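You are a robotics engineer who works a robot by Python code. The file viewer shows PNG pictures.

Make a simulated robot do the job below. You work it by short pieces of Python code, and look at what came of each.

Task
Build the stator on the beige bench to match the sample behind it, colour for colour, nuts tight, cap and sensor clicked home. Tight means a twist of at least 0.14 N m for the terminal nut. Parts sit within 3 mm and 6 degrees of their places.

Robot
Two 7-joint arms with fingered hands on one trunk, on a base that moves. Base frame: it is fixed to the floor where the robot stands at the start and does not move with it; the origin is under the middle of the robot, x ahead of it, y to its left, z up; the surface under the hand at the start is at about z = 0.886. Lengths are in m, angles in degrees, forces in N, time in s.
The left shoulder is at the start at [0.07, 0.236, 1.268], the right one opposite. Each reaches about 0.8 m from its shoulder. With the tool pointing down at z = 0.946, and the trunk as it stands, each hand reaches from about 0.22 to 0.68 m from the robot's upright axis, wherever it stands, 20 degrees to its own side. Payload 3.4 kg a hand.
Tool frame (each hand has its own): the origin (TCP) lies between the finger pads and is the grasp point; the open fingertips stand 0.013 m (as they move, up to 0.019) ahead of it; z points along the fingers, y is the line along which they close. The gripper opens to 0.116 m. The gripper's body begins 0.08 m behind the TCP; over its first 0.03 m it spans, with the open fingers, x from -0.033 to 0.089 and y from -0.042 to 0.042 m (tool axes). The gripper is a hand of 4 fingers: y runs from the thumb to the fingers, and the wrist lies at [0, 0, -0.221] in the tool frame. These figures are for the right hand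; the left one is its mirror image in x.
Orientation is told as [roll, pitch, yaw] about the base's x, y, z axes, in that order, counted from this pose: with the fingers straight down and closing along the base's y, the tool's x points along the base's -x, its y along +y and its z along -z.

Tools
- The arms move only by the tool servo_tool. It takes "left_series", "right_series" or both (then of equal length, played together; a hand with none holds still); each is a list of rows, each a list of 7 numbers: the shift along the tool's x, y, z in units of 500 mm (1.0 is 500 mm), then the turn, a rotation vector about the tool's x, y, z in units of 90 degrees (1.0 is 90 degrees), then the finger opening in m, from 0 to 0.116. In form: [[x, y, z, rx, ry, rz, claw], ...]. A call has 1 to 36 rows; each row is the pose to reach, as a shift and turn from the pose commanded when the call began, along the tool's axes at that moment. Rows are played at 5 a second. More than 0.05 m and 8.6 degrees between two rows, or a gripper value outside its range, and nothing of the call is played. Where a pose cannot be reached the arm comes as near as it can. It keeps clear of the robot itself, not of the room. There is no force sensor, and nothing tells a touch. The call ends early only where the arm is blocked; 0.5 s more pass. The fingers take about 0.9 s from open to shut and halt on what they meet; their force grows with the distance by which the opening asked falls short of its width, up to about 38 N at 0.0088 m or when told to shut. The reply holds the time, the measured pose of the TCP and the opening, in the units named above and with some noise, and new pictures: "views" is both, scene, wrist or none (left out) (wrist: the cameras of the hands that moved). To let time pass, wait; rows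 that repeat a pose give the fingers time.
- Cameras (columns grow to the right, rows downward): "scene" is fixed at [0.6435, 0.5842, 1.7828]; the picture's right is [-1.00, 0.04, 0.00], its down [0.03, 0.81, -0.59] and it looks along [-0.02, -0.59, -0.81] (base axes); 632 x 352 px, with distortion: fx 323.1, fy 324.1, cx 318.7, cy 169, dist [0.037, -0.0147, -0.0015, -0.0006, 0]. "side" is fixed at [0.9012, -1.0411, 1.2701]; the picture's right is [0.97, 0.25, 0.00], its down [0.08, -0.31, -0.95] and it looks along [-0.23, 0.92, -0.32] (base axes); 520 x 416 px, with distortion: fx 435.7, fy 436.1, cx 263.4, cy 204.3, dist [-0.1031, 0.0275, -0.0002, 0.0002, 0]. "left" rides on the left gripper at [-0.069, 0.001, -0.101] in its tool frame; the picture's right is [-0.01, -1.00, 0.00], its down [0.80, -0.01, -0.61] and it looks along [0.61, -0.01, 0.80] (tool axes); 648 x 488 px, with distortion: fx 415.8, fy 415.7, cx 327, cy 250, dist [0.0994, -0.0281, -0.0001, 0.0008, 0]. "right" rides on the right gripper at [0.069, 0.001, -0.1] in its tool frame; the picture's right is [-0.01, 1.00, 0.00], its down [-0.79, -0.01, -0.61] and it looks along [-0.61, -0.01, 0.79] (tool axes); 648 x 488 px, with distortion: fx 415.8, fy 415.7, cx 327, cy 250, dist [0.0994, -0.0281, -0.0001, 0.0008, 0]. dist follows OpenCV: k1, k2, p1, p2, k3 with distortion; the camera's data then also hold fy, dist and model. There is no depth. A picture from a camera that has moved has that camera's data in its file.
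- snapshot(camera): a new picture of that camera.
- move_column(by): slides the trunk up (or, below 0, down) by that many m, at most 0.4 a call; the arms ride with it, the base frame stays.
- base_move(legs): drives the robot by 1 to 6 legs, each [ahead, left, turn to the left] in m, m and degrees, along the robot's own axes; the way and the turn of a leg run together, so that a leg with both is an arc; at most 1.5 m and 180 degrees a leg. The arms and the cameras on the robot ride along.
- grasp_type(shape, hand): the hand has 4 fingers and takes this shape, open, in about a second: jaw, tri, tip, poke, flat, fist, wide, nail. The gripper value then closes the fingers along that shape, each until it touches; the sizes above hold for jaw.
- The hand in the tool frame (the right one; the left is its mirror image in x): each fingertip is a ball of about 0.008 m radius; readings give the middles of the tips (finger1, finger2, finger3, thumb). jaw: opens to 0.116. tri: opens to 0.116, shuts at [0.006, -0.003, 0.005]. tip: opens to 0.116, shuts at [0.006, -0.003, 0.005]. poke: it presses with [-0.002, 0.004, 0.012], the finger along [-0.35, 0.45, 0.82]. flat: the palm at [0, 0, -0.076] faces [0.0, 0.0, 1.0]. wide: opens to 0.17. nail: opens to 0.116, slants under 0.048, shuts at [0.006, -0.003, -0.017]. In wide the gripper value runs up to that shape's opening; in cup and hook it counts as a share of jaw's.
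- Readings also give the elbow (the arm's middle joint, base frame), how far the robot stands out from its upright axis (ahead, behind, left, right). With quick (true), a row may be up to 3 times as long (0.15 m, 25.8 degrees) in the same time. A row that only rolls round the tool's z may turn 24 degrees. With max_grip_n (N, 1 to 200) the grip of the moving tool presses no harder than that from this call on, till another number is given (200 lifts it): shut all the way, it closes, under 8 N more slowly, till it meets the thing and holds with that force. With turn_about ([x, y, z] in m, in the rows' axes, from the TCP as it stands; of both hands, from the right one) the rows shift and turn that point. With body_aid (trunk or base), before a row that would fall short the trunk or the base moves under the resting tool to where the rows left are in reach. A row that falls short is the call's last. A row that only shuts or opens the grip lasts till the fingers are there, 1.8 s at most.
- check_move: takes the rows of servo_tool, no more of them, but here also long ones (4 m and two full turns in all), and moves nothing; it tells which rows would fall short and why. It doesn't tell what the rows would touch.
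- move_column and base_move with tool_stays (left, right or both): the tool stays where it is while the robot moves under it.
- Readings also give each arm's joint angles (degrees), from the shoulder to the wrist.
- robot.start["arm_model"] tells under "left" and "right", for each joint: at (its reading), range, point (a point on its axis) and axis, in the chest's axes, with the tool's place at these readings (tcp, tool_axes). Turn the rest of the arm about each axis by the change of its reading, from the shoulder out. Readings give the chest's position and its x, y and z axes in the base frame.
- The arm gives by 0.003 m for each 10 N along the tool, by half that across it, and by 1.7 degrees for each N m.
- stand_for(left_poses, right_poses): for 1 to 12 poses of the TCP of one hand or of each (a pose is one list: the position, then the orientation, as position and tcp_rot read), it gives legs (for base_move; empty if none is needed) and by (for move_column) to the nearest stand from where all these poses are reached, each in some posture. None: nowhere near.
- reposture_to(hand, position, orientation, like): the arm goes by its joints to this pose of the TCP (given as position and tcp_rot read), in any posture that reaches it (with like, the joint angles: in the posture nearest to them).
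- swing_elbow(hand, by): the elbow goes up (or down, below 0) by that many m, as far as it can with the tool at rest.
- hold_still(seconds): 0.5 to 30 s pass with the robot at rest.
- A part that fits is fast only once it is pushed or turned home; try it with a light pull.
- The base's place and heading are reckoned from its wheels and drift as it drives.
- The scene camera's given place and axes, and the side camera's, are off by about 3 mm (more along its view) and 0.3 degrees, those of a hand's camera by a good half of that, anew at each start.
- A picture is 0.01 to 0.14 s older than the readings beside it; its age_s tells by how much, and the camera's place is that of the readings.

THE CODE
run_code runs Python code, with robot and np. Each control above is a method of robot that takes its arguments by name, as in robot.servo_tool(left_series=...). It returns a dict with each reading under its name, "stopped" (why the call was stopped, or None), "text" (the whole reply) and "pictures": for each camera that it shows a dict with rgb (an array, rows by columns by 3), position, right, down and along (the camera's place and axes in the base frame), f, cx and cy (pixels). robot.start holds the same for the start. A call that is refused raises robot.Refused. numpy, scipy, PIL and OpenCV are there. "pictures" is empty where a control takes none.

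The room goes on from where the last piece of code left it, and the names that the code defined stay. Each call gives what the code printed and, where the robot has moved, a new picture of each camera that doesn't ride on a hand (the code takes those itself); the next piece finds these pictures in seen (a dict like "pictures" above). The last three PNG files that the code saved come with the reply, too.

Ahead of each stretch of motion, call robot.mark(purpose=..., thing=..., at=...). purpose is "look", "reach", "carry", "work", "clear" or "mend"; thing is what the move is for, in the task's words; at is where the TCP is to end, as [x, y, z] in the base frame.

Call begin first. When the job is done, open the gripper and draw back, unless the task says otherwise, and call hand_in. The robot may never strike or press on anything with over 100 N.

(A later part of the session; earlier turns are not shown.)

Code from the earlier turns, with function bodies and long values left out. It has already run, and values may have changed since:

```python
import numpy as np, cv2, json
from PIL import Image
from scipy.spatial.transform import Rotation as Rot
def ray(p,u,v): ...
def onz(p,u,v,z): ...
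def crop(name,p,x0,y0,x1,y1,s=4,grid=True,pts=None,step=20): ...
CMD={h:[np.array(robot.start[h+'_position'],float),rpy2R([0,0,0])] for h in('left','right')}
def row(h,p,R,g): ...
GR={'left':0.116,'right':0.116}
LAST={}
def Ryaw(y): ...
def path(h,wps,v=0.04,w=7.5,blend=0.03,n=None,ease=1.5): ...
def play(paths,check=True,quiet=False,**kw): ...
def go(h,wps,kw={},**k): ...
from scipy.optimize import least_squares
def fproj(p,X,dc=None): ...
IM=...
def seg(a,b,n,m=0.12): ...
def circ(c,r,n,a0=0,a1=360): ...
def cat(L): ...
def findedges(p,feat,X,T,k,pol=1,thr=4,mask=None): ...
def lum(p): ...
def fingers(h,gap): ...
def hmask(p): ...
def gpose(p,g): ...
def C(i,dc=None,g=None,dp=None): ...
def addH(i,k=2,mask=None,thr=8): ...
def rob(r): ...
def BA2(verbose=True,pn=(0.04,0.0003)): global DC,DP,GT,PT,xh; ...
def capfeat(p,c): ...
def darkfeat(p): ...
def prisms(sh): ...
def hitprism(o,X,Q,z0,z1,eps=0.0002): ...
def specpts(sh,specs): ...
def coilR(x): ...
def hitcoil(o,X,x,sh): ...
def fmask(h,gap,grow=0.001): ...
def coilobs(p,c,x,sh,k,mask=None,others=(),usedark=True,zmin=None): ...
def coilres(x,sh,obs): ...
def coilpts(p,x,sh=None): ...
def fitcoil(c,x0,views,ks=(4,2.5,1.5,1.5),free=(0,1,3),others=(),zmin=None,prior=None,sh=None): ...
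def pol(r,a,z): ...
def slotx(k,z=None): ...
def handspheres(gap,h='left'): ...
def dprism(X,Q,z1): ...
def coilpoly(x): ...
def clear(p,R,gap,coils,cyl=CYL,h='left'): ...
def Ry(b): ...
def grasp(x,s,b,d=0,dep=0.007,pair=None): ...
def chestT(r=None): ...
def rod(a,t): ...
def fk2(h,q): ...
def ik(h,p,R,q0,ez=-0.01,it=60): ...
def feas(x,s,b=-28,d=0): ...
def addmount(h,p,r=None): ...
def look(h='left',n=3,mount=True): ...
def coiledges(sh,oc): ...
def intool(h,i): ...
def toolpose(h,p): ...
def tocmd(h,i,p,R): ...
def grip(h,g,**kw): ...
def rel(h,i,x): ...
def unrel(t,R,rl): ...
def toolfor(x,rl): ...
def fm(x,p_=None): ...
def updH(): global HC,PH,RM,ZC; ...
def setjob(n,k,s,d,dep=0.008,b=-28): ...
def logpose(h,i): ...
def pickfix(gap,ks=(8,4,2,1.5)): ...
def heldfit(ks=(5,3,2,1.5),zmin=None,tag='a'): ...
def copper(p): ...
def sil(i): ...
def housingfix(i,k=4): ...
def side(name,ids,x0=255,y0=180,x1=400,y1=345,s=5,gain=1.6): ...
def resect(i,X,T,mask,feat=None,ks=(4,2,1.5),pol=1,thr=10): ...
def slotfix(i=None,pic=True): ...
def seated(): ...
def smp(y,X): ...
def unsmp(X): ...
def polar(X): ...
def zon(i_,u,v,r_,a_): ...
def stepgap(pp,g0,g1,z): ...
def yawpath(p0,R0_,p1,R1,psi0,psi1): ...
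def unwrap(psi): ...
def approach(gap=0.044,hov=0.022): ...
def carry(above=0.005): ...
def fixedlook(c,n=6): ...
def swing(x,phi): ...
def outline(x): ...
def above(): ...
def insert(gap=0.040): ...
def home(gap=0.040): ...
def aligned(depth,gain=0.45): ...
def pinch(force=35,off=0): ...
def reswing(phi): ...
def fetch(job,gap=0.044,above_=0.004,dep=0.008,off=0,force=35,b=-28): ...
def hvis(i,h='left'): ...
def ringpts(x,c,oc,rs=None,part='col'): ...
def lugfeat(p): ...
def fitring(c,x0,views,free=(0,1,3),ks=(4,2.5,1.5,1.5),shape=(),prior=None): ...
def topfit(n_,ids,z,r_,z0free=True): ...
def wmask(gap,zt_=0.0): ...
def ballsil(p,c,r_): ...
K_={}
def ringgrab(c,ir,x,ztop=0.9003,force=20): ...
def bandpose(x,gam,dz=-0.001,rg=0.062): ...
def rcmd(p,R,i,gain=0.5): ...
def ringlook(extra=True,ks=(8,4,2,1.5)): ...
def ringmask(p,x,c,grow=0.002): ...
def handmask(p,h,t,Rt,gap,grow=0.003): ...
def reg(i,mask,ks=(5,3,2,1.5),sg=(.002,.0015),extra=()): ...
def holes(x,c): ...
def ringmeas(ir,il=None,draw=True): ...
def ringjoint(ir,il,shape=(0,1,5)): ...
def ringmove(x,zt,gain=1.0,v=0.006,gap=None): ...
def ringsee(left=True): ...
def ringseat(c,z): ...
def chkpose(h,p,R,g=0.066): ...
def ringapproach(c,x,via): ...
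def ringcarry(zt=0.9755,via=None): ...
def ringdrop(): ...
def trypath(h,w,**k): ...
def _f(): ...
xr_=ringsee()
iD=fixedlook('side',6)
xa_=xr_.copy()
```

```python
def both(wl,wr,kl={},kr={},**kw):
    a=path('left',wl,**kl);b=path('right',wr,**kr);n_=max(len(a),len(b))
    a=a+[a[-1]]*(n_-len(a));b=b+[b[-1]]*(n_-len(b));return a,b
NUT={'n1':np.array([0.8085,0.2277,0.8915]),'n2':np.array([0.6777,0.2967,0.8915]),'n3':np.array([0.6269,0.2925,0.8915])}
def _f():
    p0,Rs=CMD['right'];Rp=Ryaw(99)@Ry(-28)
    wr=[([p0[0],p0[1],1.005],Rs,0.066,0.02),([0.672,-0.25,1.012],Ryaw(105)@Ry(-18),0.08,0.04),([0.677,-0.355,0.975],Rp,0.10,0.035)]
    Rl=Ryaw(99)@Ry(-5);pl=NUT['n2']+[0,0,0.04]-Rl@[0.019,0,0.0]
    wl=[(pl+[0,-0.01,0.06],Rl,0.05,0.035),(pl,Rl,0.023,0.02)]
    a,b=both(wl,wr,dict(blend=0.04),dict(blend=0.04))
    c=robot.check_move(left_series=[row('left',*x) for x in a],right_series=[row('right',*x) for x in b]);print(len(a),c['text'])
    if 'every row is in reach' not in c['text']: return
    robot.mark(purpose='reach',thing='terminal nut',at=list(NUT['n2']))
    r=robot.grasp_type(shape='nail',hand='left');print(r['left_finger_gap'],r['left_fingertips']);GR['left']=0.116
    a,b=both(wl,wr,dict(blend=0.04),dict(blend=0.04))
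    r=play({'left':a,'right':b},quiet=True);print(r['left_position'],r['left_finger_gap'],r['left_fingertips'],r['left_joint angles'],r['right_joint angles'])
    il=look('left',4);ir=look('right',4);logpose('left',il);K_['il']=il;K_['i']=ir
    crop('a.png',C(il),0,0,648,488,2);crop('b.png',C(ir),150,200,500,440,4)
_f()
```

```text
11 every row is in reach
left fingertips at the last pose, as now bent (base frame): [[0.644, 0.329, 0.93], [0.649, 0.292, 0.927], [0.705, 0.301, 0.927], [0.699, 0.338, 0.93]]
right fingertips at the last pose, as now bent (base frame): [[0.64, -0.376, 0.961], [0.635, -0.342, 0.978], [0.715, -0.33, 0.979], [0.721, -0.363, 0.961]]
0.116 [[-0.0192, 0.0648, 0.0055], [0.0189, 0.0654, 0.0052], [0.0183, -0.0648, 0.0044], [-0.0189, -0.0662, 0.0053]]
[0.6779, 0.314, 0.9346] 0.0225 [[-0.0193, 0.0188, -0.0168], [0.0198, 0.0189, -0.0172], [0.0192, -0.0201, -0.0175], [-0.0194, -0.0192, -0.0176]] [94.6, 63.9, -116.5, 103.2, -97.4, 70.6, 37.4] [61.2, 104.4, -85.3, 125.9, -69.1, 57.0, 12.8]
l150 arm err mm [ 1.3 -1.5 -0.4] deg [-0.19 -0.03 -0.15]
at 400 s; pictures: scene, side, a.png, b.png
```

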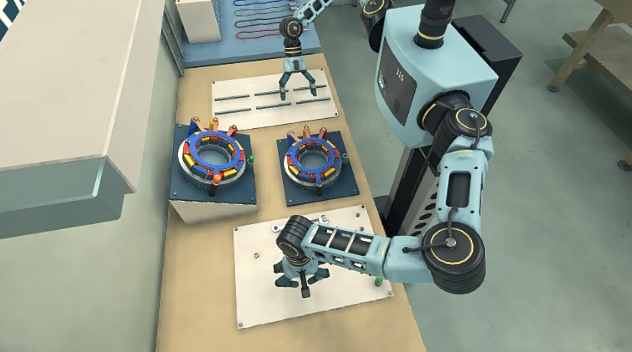

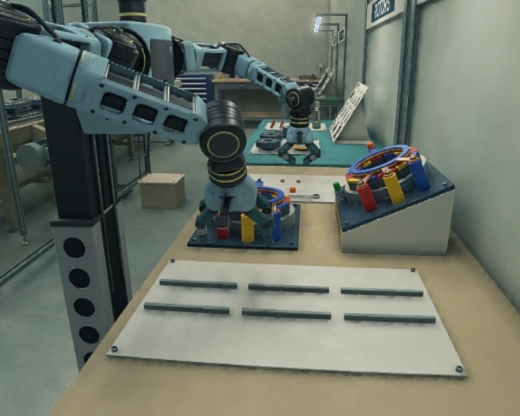

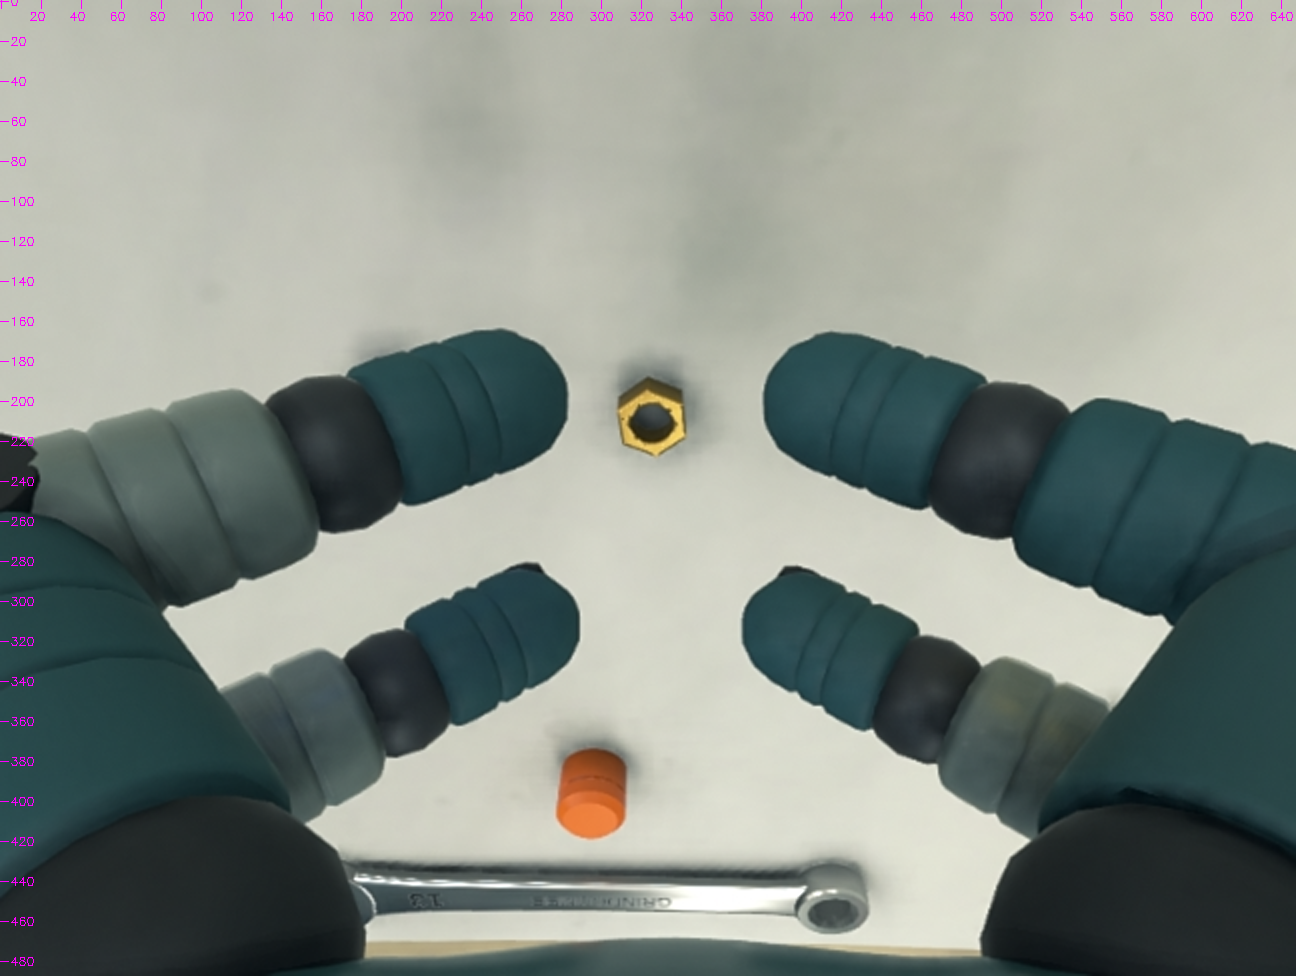

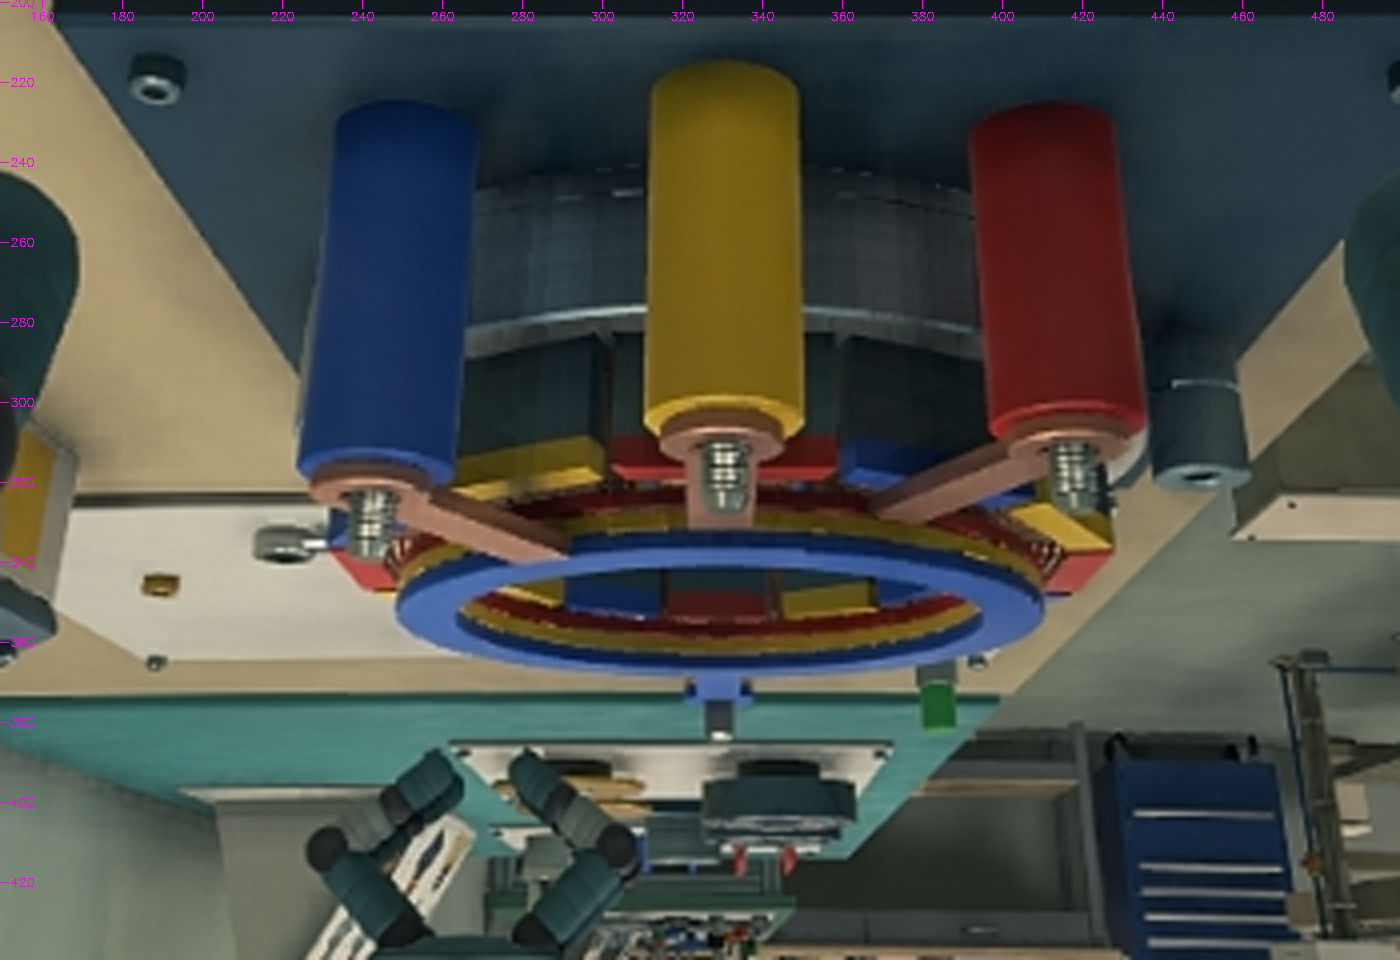

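```python
def hexpts(x,oc,af,hh,rh=0.004,inner=True):
    """x=(cx,cy,ztop,yaw,rx,ry): yaw = direction of a corner; silhouette edges"""
    Rr=coilR(x);o=(oc-x[:3])@Rr;rc=af/np.sqrt(3);V=[np.array([rc*np.cos(a),rc*np.sin(a),0]) for a in np.arange(6)*np.pi/3];vis=[];L=[];dz=np.array([0,0,hh])
    for k in range(6):
        a,b=V[k],V[(k+1)%6];vis.append((o-a)[:2]@(a+b)[:2]>0)
    for k in range(6):
        a,b=V[k],V[(k+1)%6]
        L.append(seg(a-dz,b-dz,6,0.2) if vis[k] else seg(a,b,6,0.2))
        if vis[k] and not vis[(k+1)%6]: L.append(seg(b-dz,b,4,0.25))
        if not vis[k] and vis[(k+1)%6]: L.append(seg(b,b-dz,4,0.25))
    X,T=cat(L);return X@Rr.T+x[:3],T@Rr.T
def hextop(x,af,rh):
    Rr=coilR(x);rc=af/np.sqrt(3);V=[np.array([rc*np.cos(a),rc*np.sin(a),0]) for a in np.arange(6)*np.pi/3]
    a,b=circ([0,0,0],rh,16);X,T=cat([seg(V[k],V[(k+1)%6],5,0.2) for k in range(6)]+[(a,-b)]);return X@Rr.T+x[:3],T@Rr.T
def brass(p):
    im=p['rgb'].astype(float);return (im[...,0]+im[...,1])/2-im[...,2]
def _f():
    p=C(K_['il']);pr=C(K_['i'])
    X=[onz(p,u,v,0.8925) for u,v in[(326,193.5),(341.5,202),(342.5,219),(327.5,227.5),(311,220),(309,202)]];print(np.round(X,4),np.mean(X,0))
    crop('a.png',p,296,180,356,240,16,step=10)
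    crop('b.png',pr,220,375,320,430,12,step=10)
    crop('c.png',p,220,260,440,360,6,step=10)
_f()
```

```text
[[0.6767 0.3057 0.8925]
 [0.6832 0.3031 0.8925]
 [0.685  0.2958 0.8925]
 [0.6798 0.291  0.8925]
 [0.6727 0.2933 0.8925]
 [0.6708 0.301  0.8925]] [0.67804754 0.29830684 0.8925    ]
at 400 s; pictures: a.png, b.png, c.png
```

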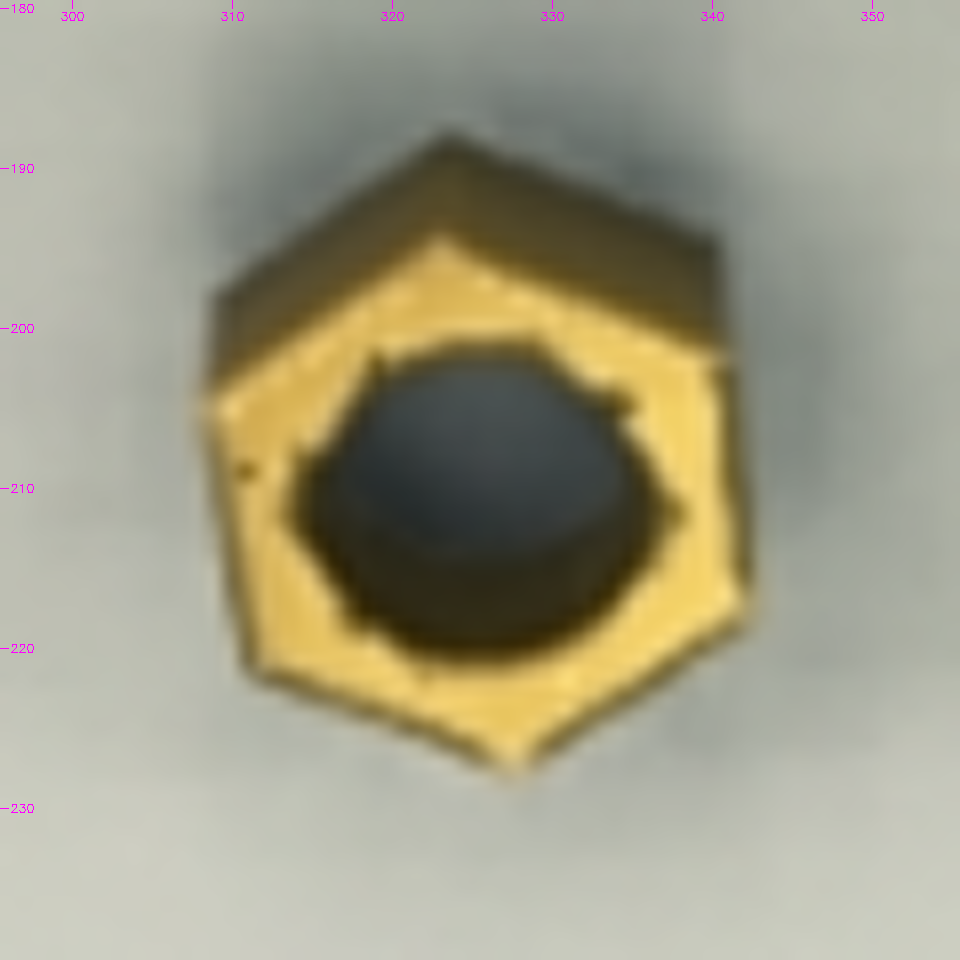

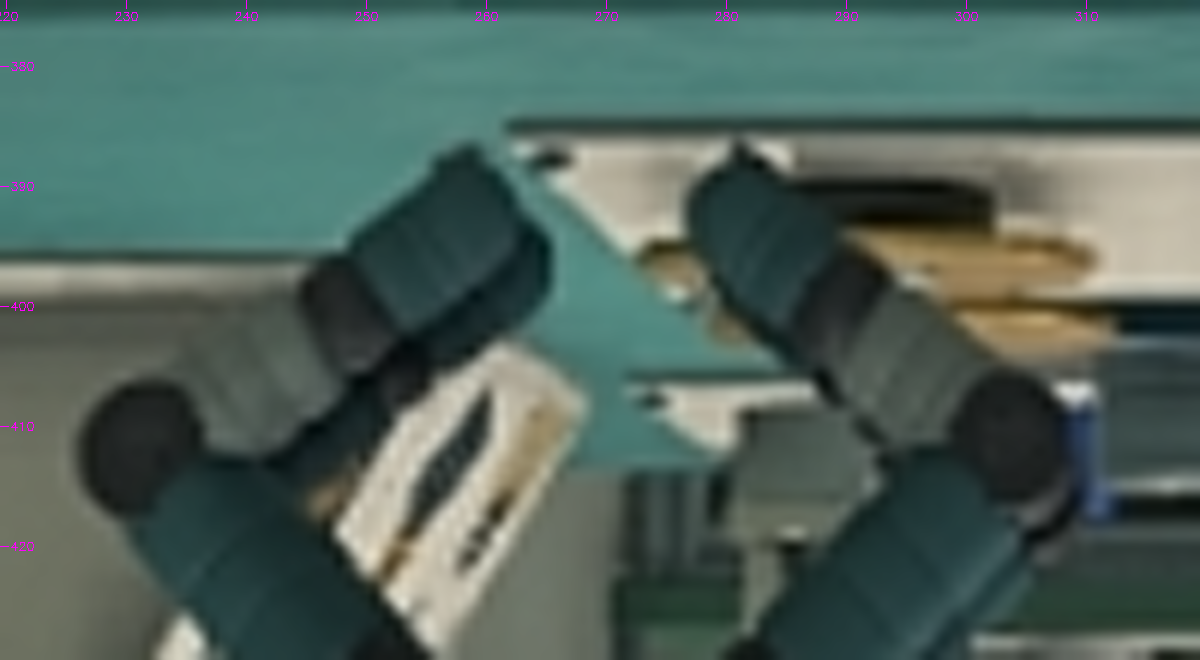

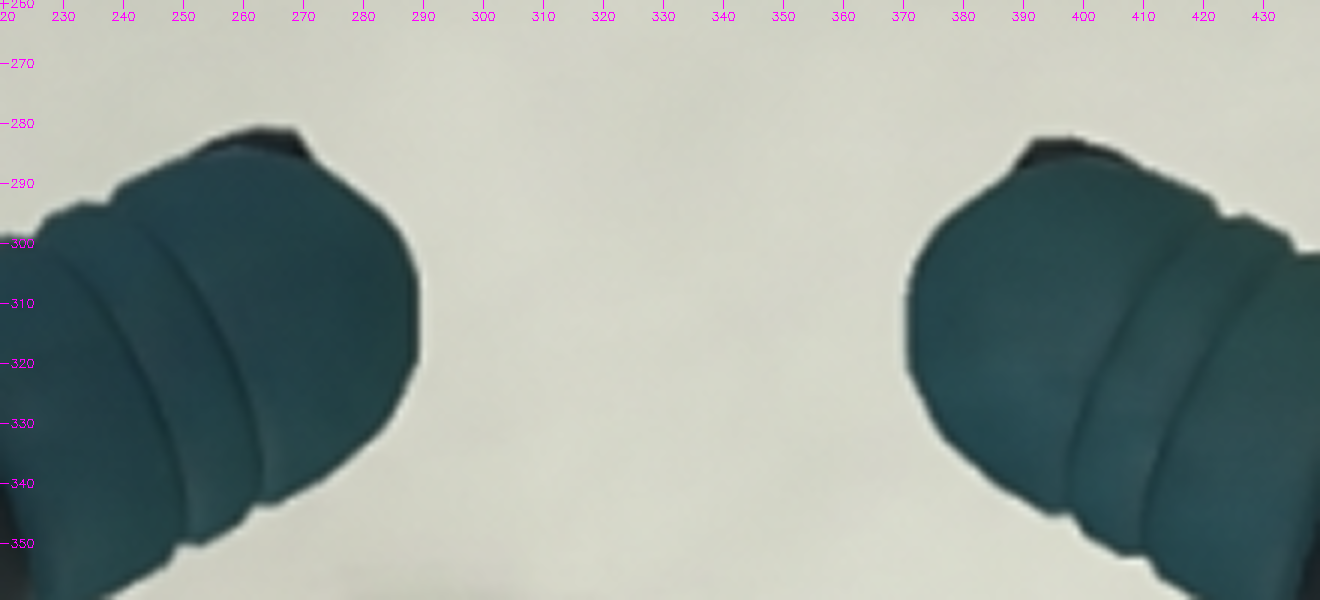

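```python
AF=0.013;NH=0.005
def fitnut(p,x0,mask=None,free=(0,1,3),shape=False,ks=(4,2.5,1.5),sil=True,prior=None,draw=None,box=28):
    x=np.array(x0,float);free=list(free);sh=np.array([AF,NH,0.0042]);o=p['position'];fb=brass(p);fl=lum(p);im=p['rgb'].astype(float)
    ftop=(im[...,0]+im[...,1])/2-im[...,2]
    def pts(x,sh):
        Rr=coilR(x);oo=(o-x[:3])@Rr;rc=sh[0]/np.sqrt(3);V=[np.array([rc*np.cos(a),rc*np.sin(a),0]) for a in np.arange(6)*np.pi/3]
        A=hextop(x,sh[0],sh[2]);vis=vis0 if vis0 is not None else [(oo-V[k])[:2]@(V[k]+V[(k+1)%6])[:2]>0.3*np.linalg.norm(oo[:2])*sh[0] for k in range(6)]
        B=cat([seg(V[k]-[0,0,sh[1]],V[(k+1)%6]-[0,0,sh[1]],5,0.2) for k in range(6) if vis[k]]);return A,(B[0]@Rr.T+x[:3],B[1]@Rr.T),vis
    for k in ks:
        vis0=None;A,B,vis0=pts(x,sh);E=[findedges(p,ftop,*A,k,1,20,mask)]+([findedges(p,fl,*B,k,-1,12,mask)] if sil else [])
        def mk(y):
            a=x.copy();a[free]=y[:len(free)];return a,(y[len(free):] if shape else sh)
        def raw(y):
            P=pts(*mk(y));return np.concatenate([((fproj(p,P[j][0][i])-q[i])*nn[i]).sum(1) for j,(i,q,nn) in enumerate(E) if len(i)])
        def res(y):
            r=rob(raw(y)/0.4);return r if prior is None else np.concatenate([r,(y[:len(free)]-np.array(x0)[free])/np.array(prior)[free]])
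        y0=np.concatenate([x[free],sh if shape else []]);s=least_squares(res,y0,x_scale=np.concatenate([np.array([.001,.001,.001,2,.05,.05])[free],[.001]*3 if shape else []]));r=raw(s.x);x,sh=mk(s.x)
    if draw:
        u,v=fproj(p,x[:3])[0].astype(int);A,B,_=pts(x,sh);crop(draw,p,max(u-box,0),max(v-box,0),u+box,v+box,int(900/box/2),pts=fproj(p,np.concatenate([A[0],B[0]])),step=10)
    return x,(len(r),int((np.abs(r)<0.7).sum()),round(float(np.median(np.abs(r))),2)),sh
def _f():
    p=C(K_['il'])
    for z in(0.8905,0.8915,0.8925):
        c=onz(p,325.5,211,z);x,q,sh=fitnut(p,[*c,106,0,0],shape=True,draw='a.png');print(z,x.round(4),q,sh.round(4))
    return x
xn=_f()
```

```text
0.8905 [  0.6779   0.2971   0.8905 106.4005   0.       0.    ] (56, 56, 0.09) [0.0127 0.0065 0.0044]
0.8915 [  0.6779   0.2976   0.8915 106.4002   0.       0.    ] (56, 56, 0.09) [0.0126 0.0064 0.0044]
0.8925 [  0.6778   0.2981   0.8925 106.4005   0.       0.    ] (56, 56, 0.09) [0.0125 0.0064 0.0043]
at 400 s; pictures: a.png
```

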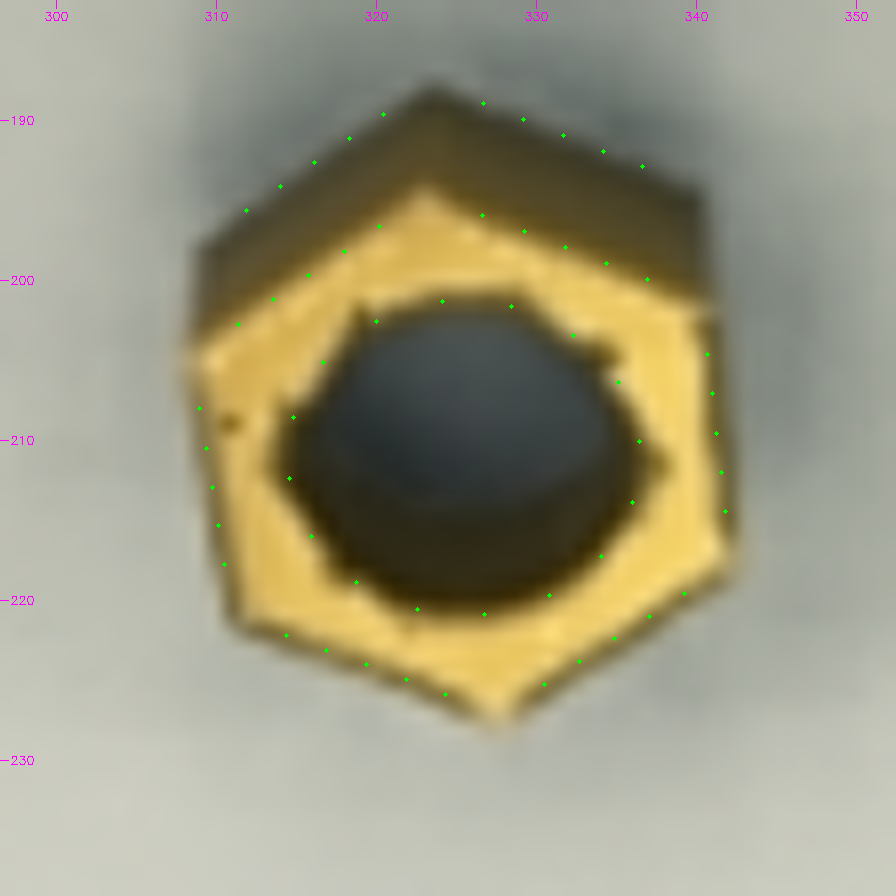

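```python
AF=0.0127;NH=0.0065
def tp(h,i,u,v,z):
    """point in tool frame on the ray of pixel (u,v) at tool height z"""
    t,Rt=toolpose(h,IM[i][1]);o,d=ray(C(i),u,v);o=(o-t)@Rt;d=d@Rt;return o+d*(z-o[2])/d[2]
def lcmd(p,R,i,gain=0.6,em=np.array([0.0003,-0.0008,0.0003])):
    t,Rm=toolpose('left',IM[i][1]);e=gain*(t-CMD['left'][0])+(1-gain)*em
    return p-e,Rot.from_rotvec(-0.7*Rot.from_matrix(Rm@CMD['left'][1].T).as_rotvec()).as_matrix()@R
def _f():
    il=K_['il'];p=C(il);print(tp('left',il,330,313,-0.0173).round(4),tp('left',il,332,200,-0.0173).round(4))
    x,q,sh=fitnut(p,[*onz(p,325.5,211,0.893),106,0,0]);print(x.round(4),q);K_['nut']=x
    PIN=np.array([0.0192,tp('left',il,330,313,-0.0173)[1],-0.0173]);K_['PIN']=PIN
    Rl=Ryaw(x[3])@Ry(-5);pl=np.array([x[0],x[1],0.8968])-Rl@PIN;pl,Rl=lcmd(pl,Rl,il)
    go('left',[(pl+[0,0,0.012],Rl,None,0.02),(pl,Rl,None,0.005)],blend=0.003,kw=dict(quiet=True));print(LAST['left_fingertips'])
    il=look('left',4);t,Rt=logpose('left',il);p=C(il);K_['il']=il
    x,q,sh=fitnut(p,x,ks=(6,3,1.5),draw='a.png',box=80);print(x.round(4),q,'in tool',((x[:3]-t)@Rt).round(4),'pinch at',(t+Rt@PIN).round(4));K_['nut']=x
    crop('b.png',p,0,0,648,488,2)
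_f()
```

```text
[ 0.0181 -0.0009 -0.0173] [-0.0191 -0.0007 -0.0173]
[  0.6777   0.2983   0.893  106.3725   0.       0.    ] (56, 55, 0.29)
[[-0.0193, 0.0188, -0.0168], [0.0198, 0.0189, -0.0172], [0.0192, -0.0201, -0.0175], [-0.0194, -0.0192, -0.0176]]
l152 arm err mm [-0.8 -1.7 -0.1] deg [ 0.12  0.18 -0.17]
[  0.6768   0.2979   0.893  109.739    0.       0.    ] (52, 37, 0.5) in tool [ 0.0196 -0.0016 -0.0136] pinch at [0.676  0.2978 0.8967]
at 402 s; pictures: scene, side, a.png, b.png
```

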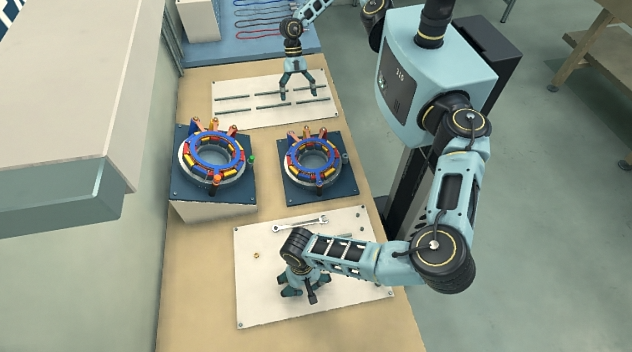

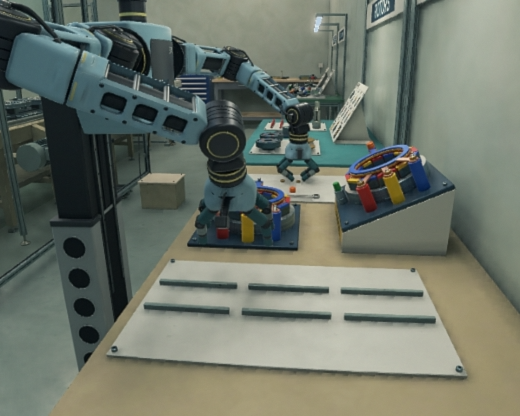

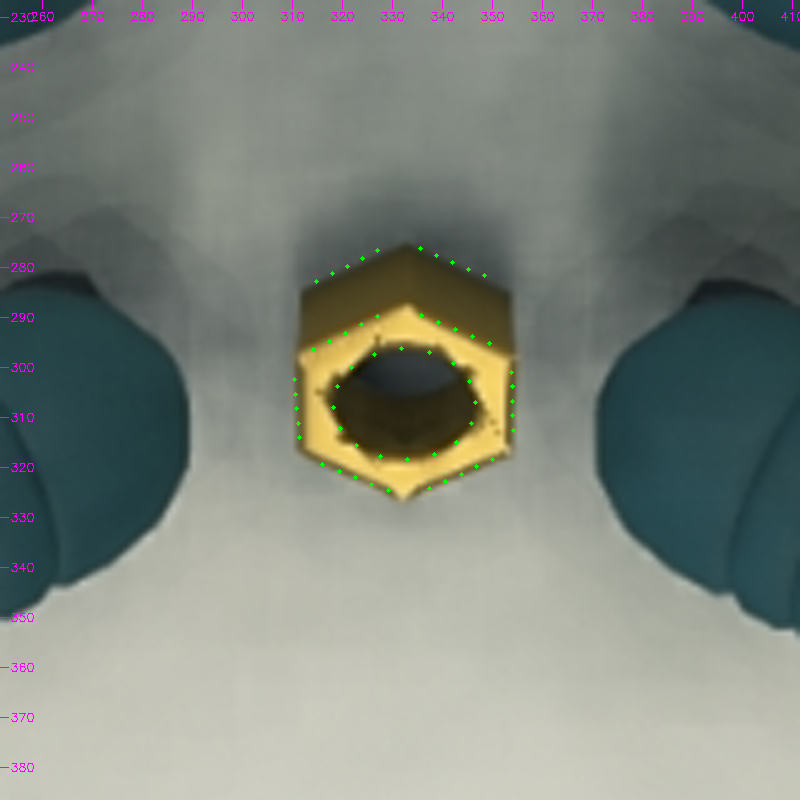

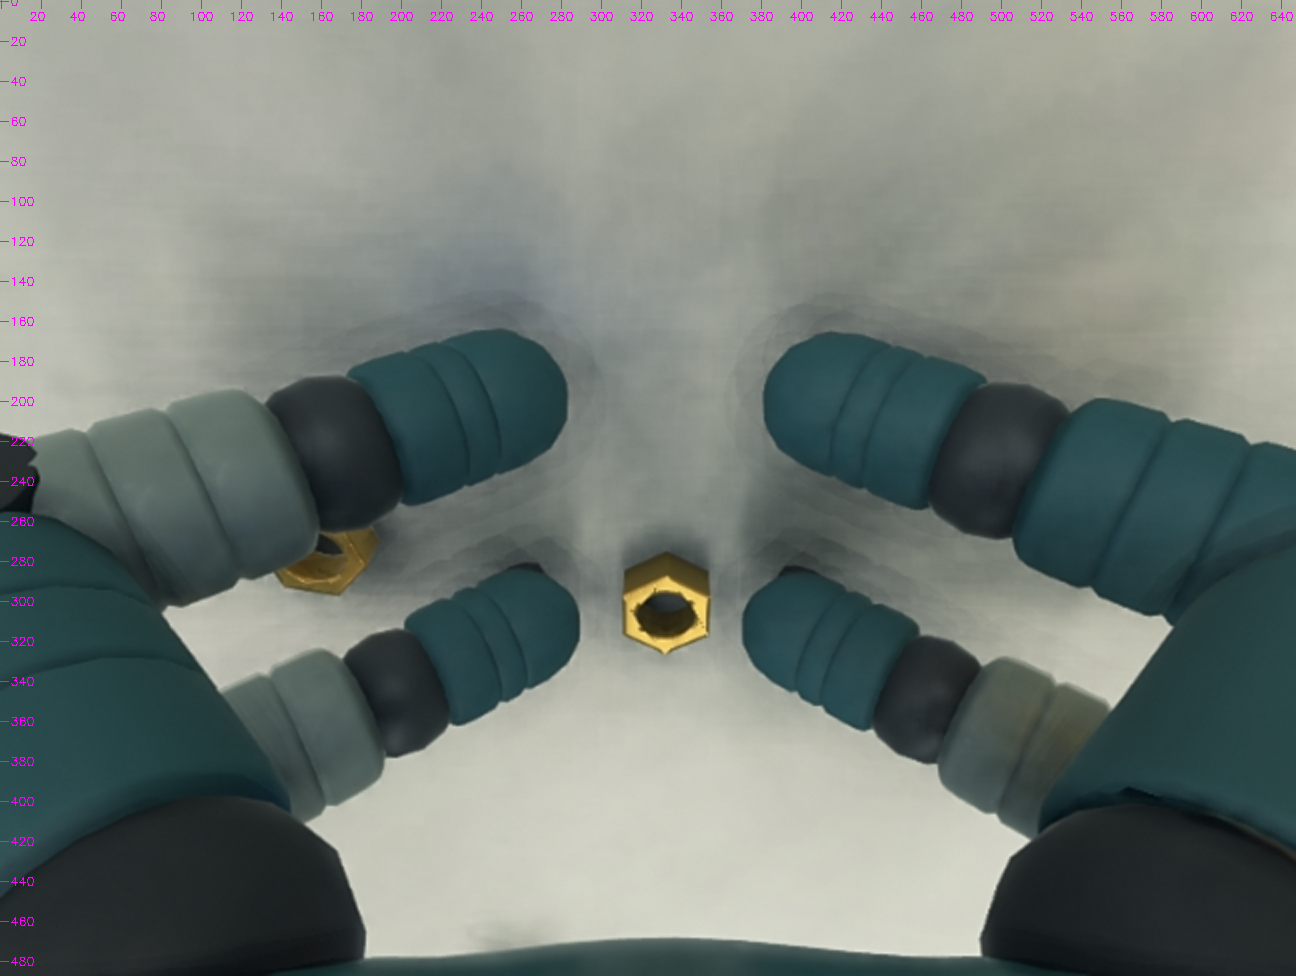

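```python
def _f():
    il=K_['il'];x=K_['nut'];x,q,sh=fitnut(C(il),x,shape=True,ks=(3,1.5));print(x.round(4),q,sh.round(4))
    pl=CMD['left'][0]+[0.0006,0.0002,-0.002];Rl=CMD['left'][1]
    go('left',[(pl,Rl,None,0.002)],kw=dict(quiet=True));print(LAST['left_fingertips'])
    i2=look('left',4);t,Rt=logpose('left',i2);p=C(i2);K_['il']=i2
    x,q,sh=fitnut(p,x,ks=(6,3,1.5),shape=True);print(x.round(4),q,sh.round(4),'in tool',((x[:3]-t)@Rt).round(4),'pinch at',(t+Rt@K_['PIN']).round(4));K_['nut']=x
    a=np.concatenate([C(il)['rgb'][260:360,230:430],p['rgb'][260:360,230:430]],0);Image.fromarray(cv2.resize(a,None,fx=6,fy=6,interpolation=cv2.INTER_CUBIC)).save('a.png')
_f()
```

```text
[  0.6768   0.298    0.893  106.7795   0.       0.    ] (50, 50, 0.13) [0.0122 0.0066 0.0044]
[[-0.0193, 0.0188, -0.0168], [0.0198, 0.0189, -0.0172], [0.0192, -0.0201, -0.0175], [-0.0194, -0.0192, -0.0176]]
l153 arm err mm [-2.2  0.   0.9] deg [ 0.06  0.18 -0.13]
[  0.6765   0.2994   0.893  106.3145   0.       0.    ] (47, 47, 0.14) [0.0123 0.0066 0.0044] in tool [ 0.0201 -0.002  -0.0146] pinch at [0.6753 0.2997 0.8958]
at 403 s; pictures: scene, side, a.png
```

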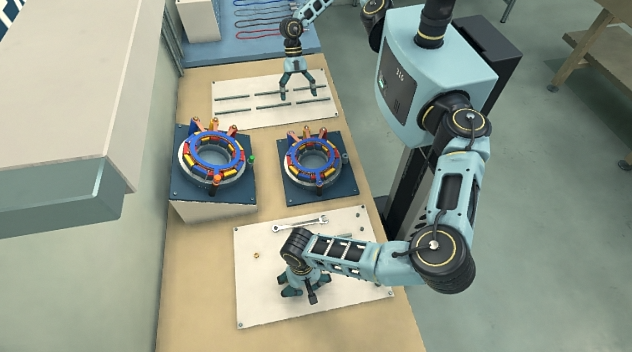

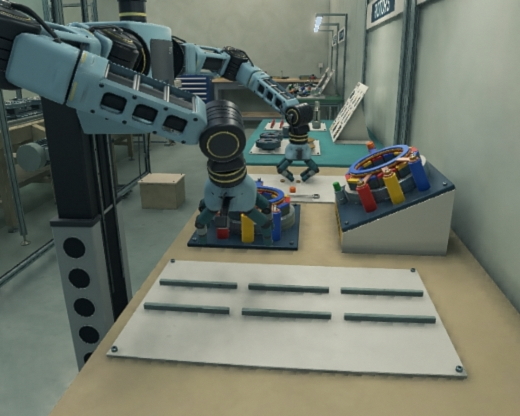

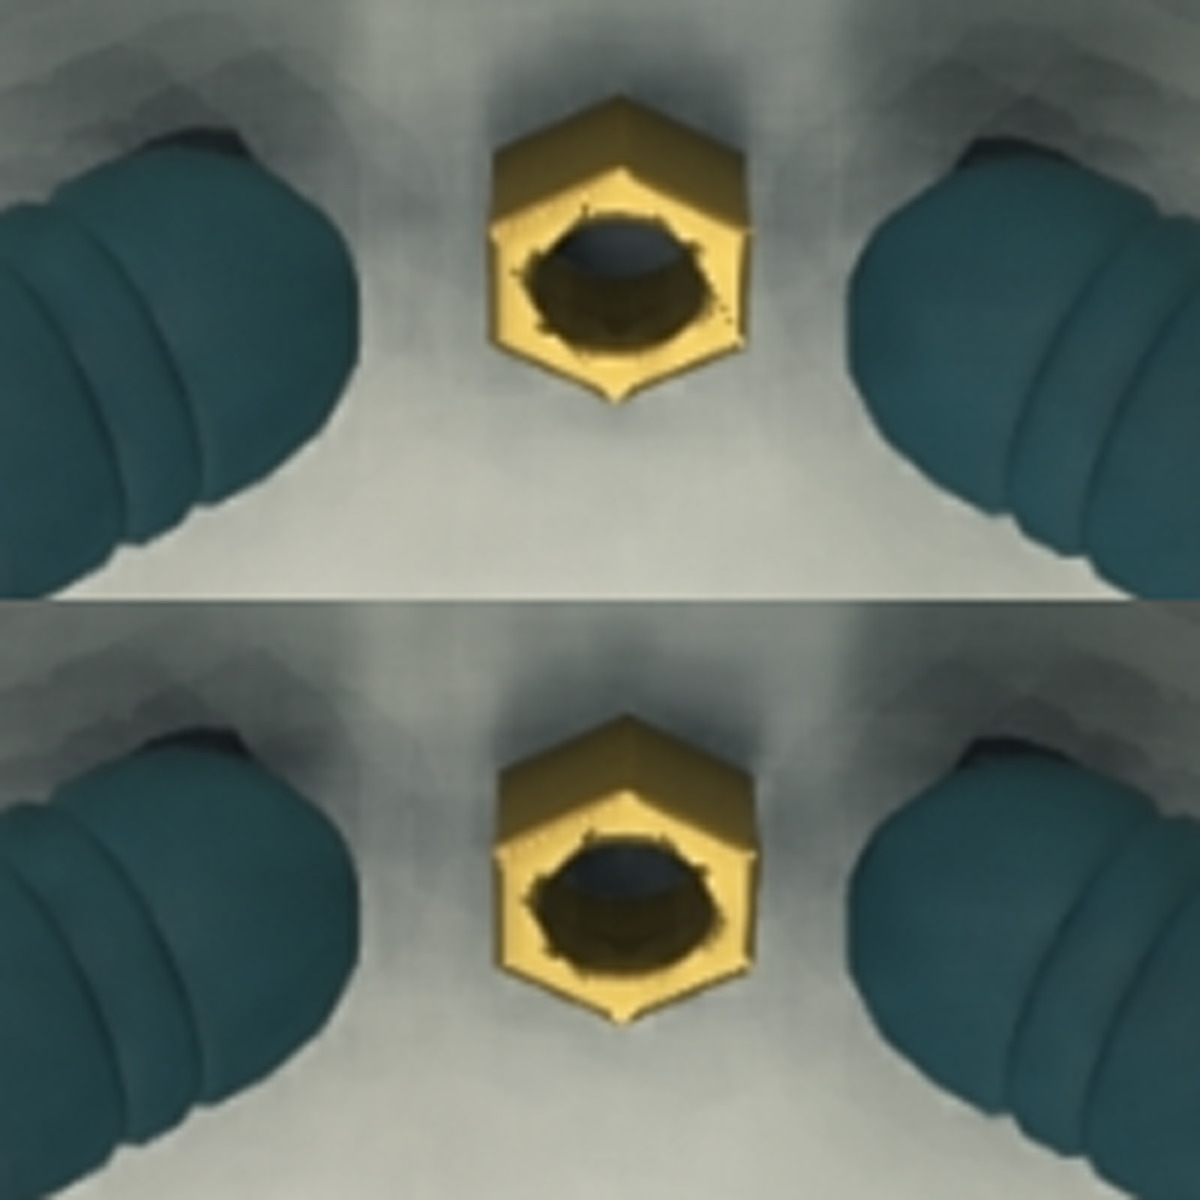

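```python
def cmpcrop(name,ids,box=(230,260,430,360),s=6):
    a=np.concatenate([IM[i][1]['rgb'][box[1]:box[3],box[0]:box[2]] for i in ids],0);Image.fromarray(cv2.resize(a,None,fx=s,fy=s,interpolation=cv2.INTER_CUBIC)).save(name)
def _f():
    il=K_['il'];x=K_['nut'];Rl=CMD['left'][1];Rz=Ryaw(106.4)
    pl=CMD['left'][0]+Rz@[0.0013,-0.0011,0.002]
    go('left',[(pl,Rl,None,0.002)],kw=dict(quiet=True));print(LAST['left_fingertips'])
    i2=look('left',4);t,Rt=logpose('left',i2);p=C(i2);K_['il']=i2
    x,q,sh=fitnut(p,x,ks=(6,3,1.5),shape=True);print(x.round(4),q,sh.round(4),'in tool',((x[:3]-t)@Rt).round(4),'pinch at',(t+Rt@K_['PIN']).round(4));K_['nut']=x
    cmpcrop('a.png',[il,i2])
_f()
```

```text
[[-0.0193, 0.0188, -0.0168], [0.0185, 0.019, -0.0174], [0.0188, -0.0187, -0.0181], [-0.0194, -0.0192, -0.0176]]
l154 arm err mm [-0.5 -0.8  2.8] deg [ 0.06  0.1  -0.09]
[  0.6785   0.2973   0.893  106.3605   0.       0.    ] (48, 46, 0.15) [0.0124 0.0067 0.0045] in tool [ 0.02   -0.0009 -0.0147] pinch at [0.6784 0.2979 0.8957]
at 403 s; pictures: scene, side, a.png
```

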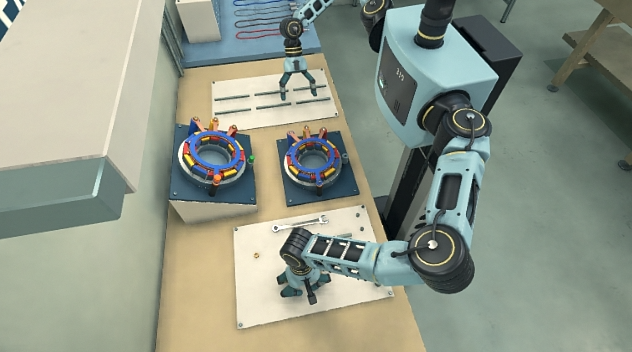

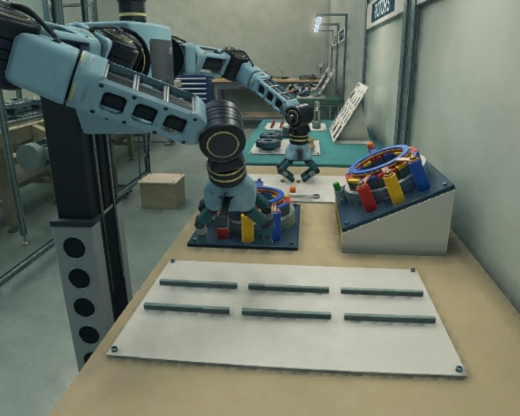

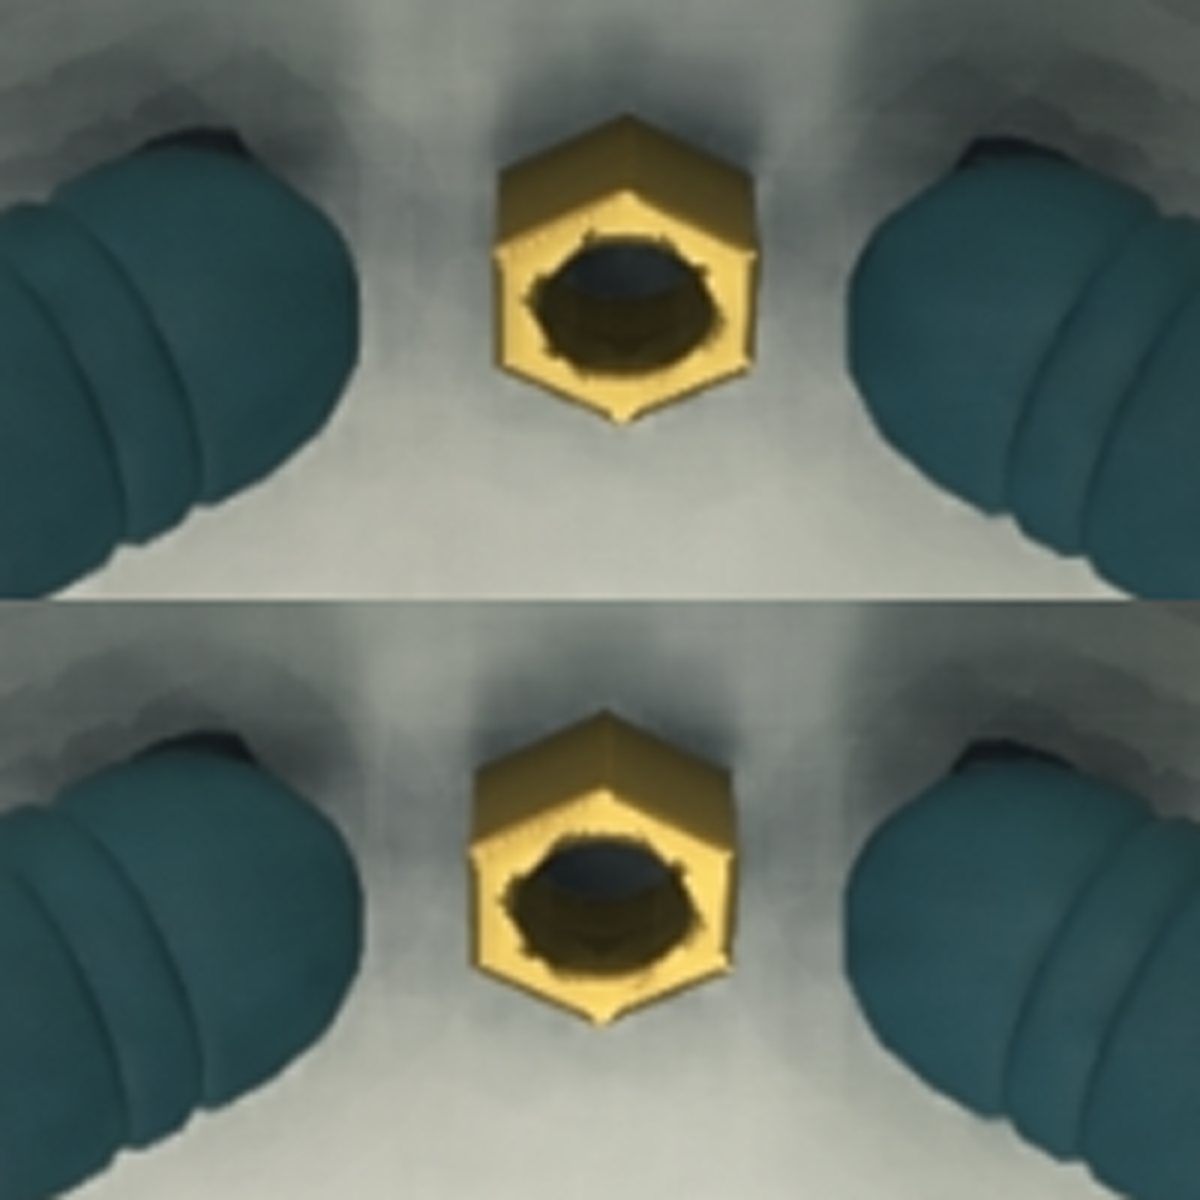

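```python
def _f():
    il=K_['il'];Rl=CMD['left'][1];pl=CMD['left'][0]+[0,0,0.001]
    r=play({'left':[(pl,Rl,0.0)]*2},check=False,quiet=True,max_grip_n=5)
    print(r['left_finger_gap'],r['left_fingertips'])
    i2=look('left',4);t,Rt=logpose('left',i2);K_['il']=i2
    cmpcrop('a.png',[il,i2]);crop('b.png',C(i2),0,0,648,488,2)
_f()
```

```text
0.0006 [[-0.0194, 0.0066, -0.0167], [0.0189, 0.013, -0.0178], [0.0192, -0.0131, -0.0181], [-0.0187, -0.006, -0.0173]]
l155 arm err mm [-0.2 -1.1  1.7] deg [ 0.06  0.12 -0.08]
at 405 s; pictures: scene, side, a.png, b.png
```

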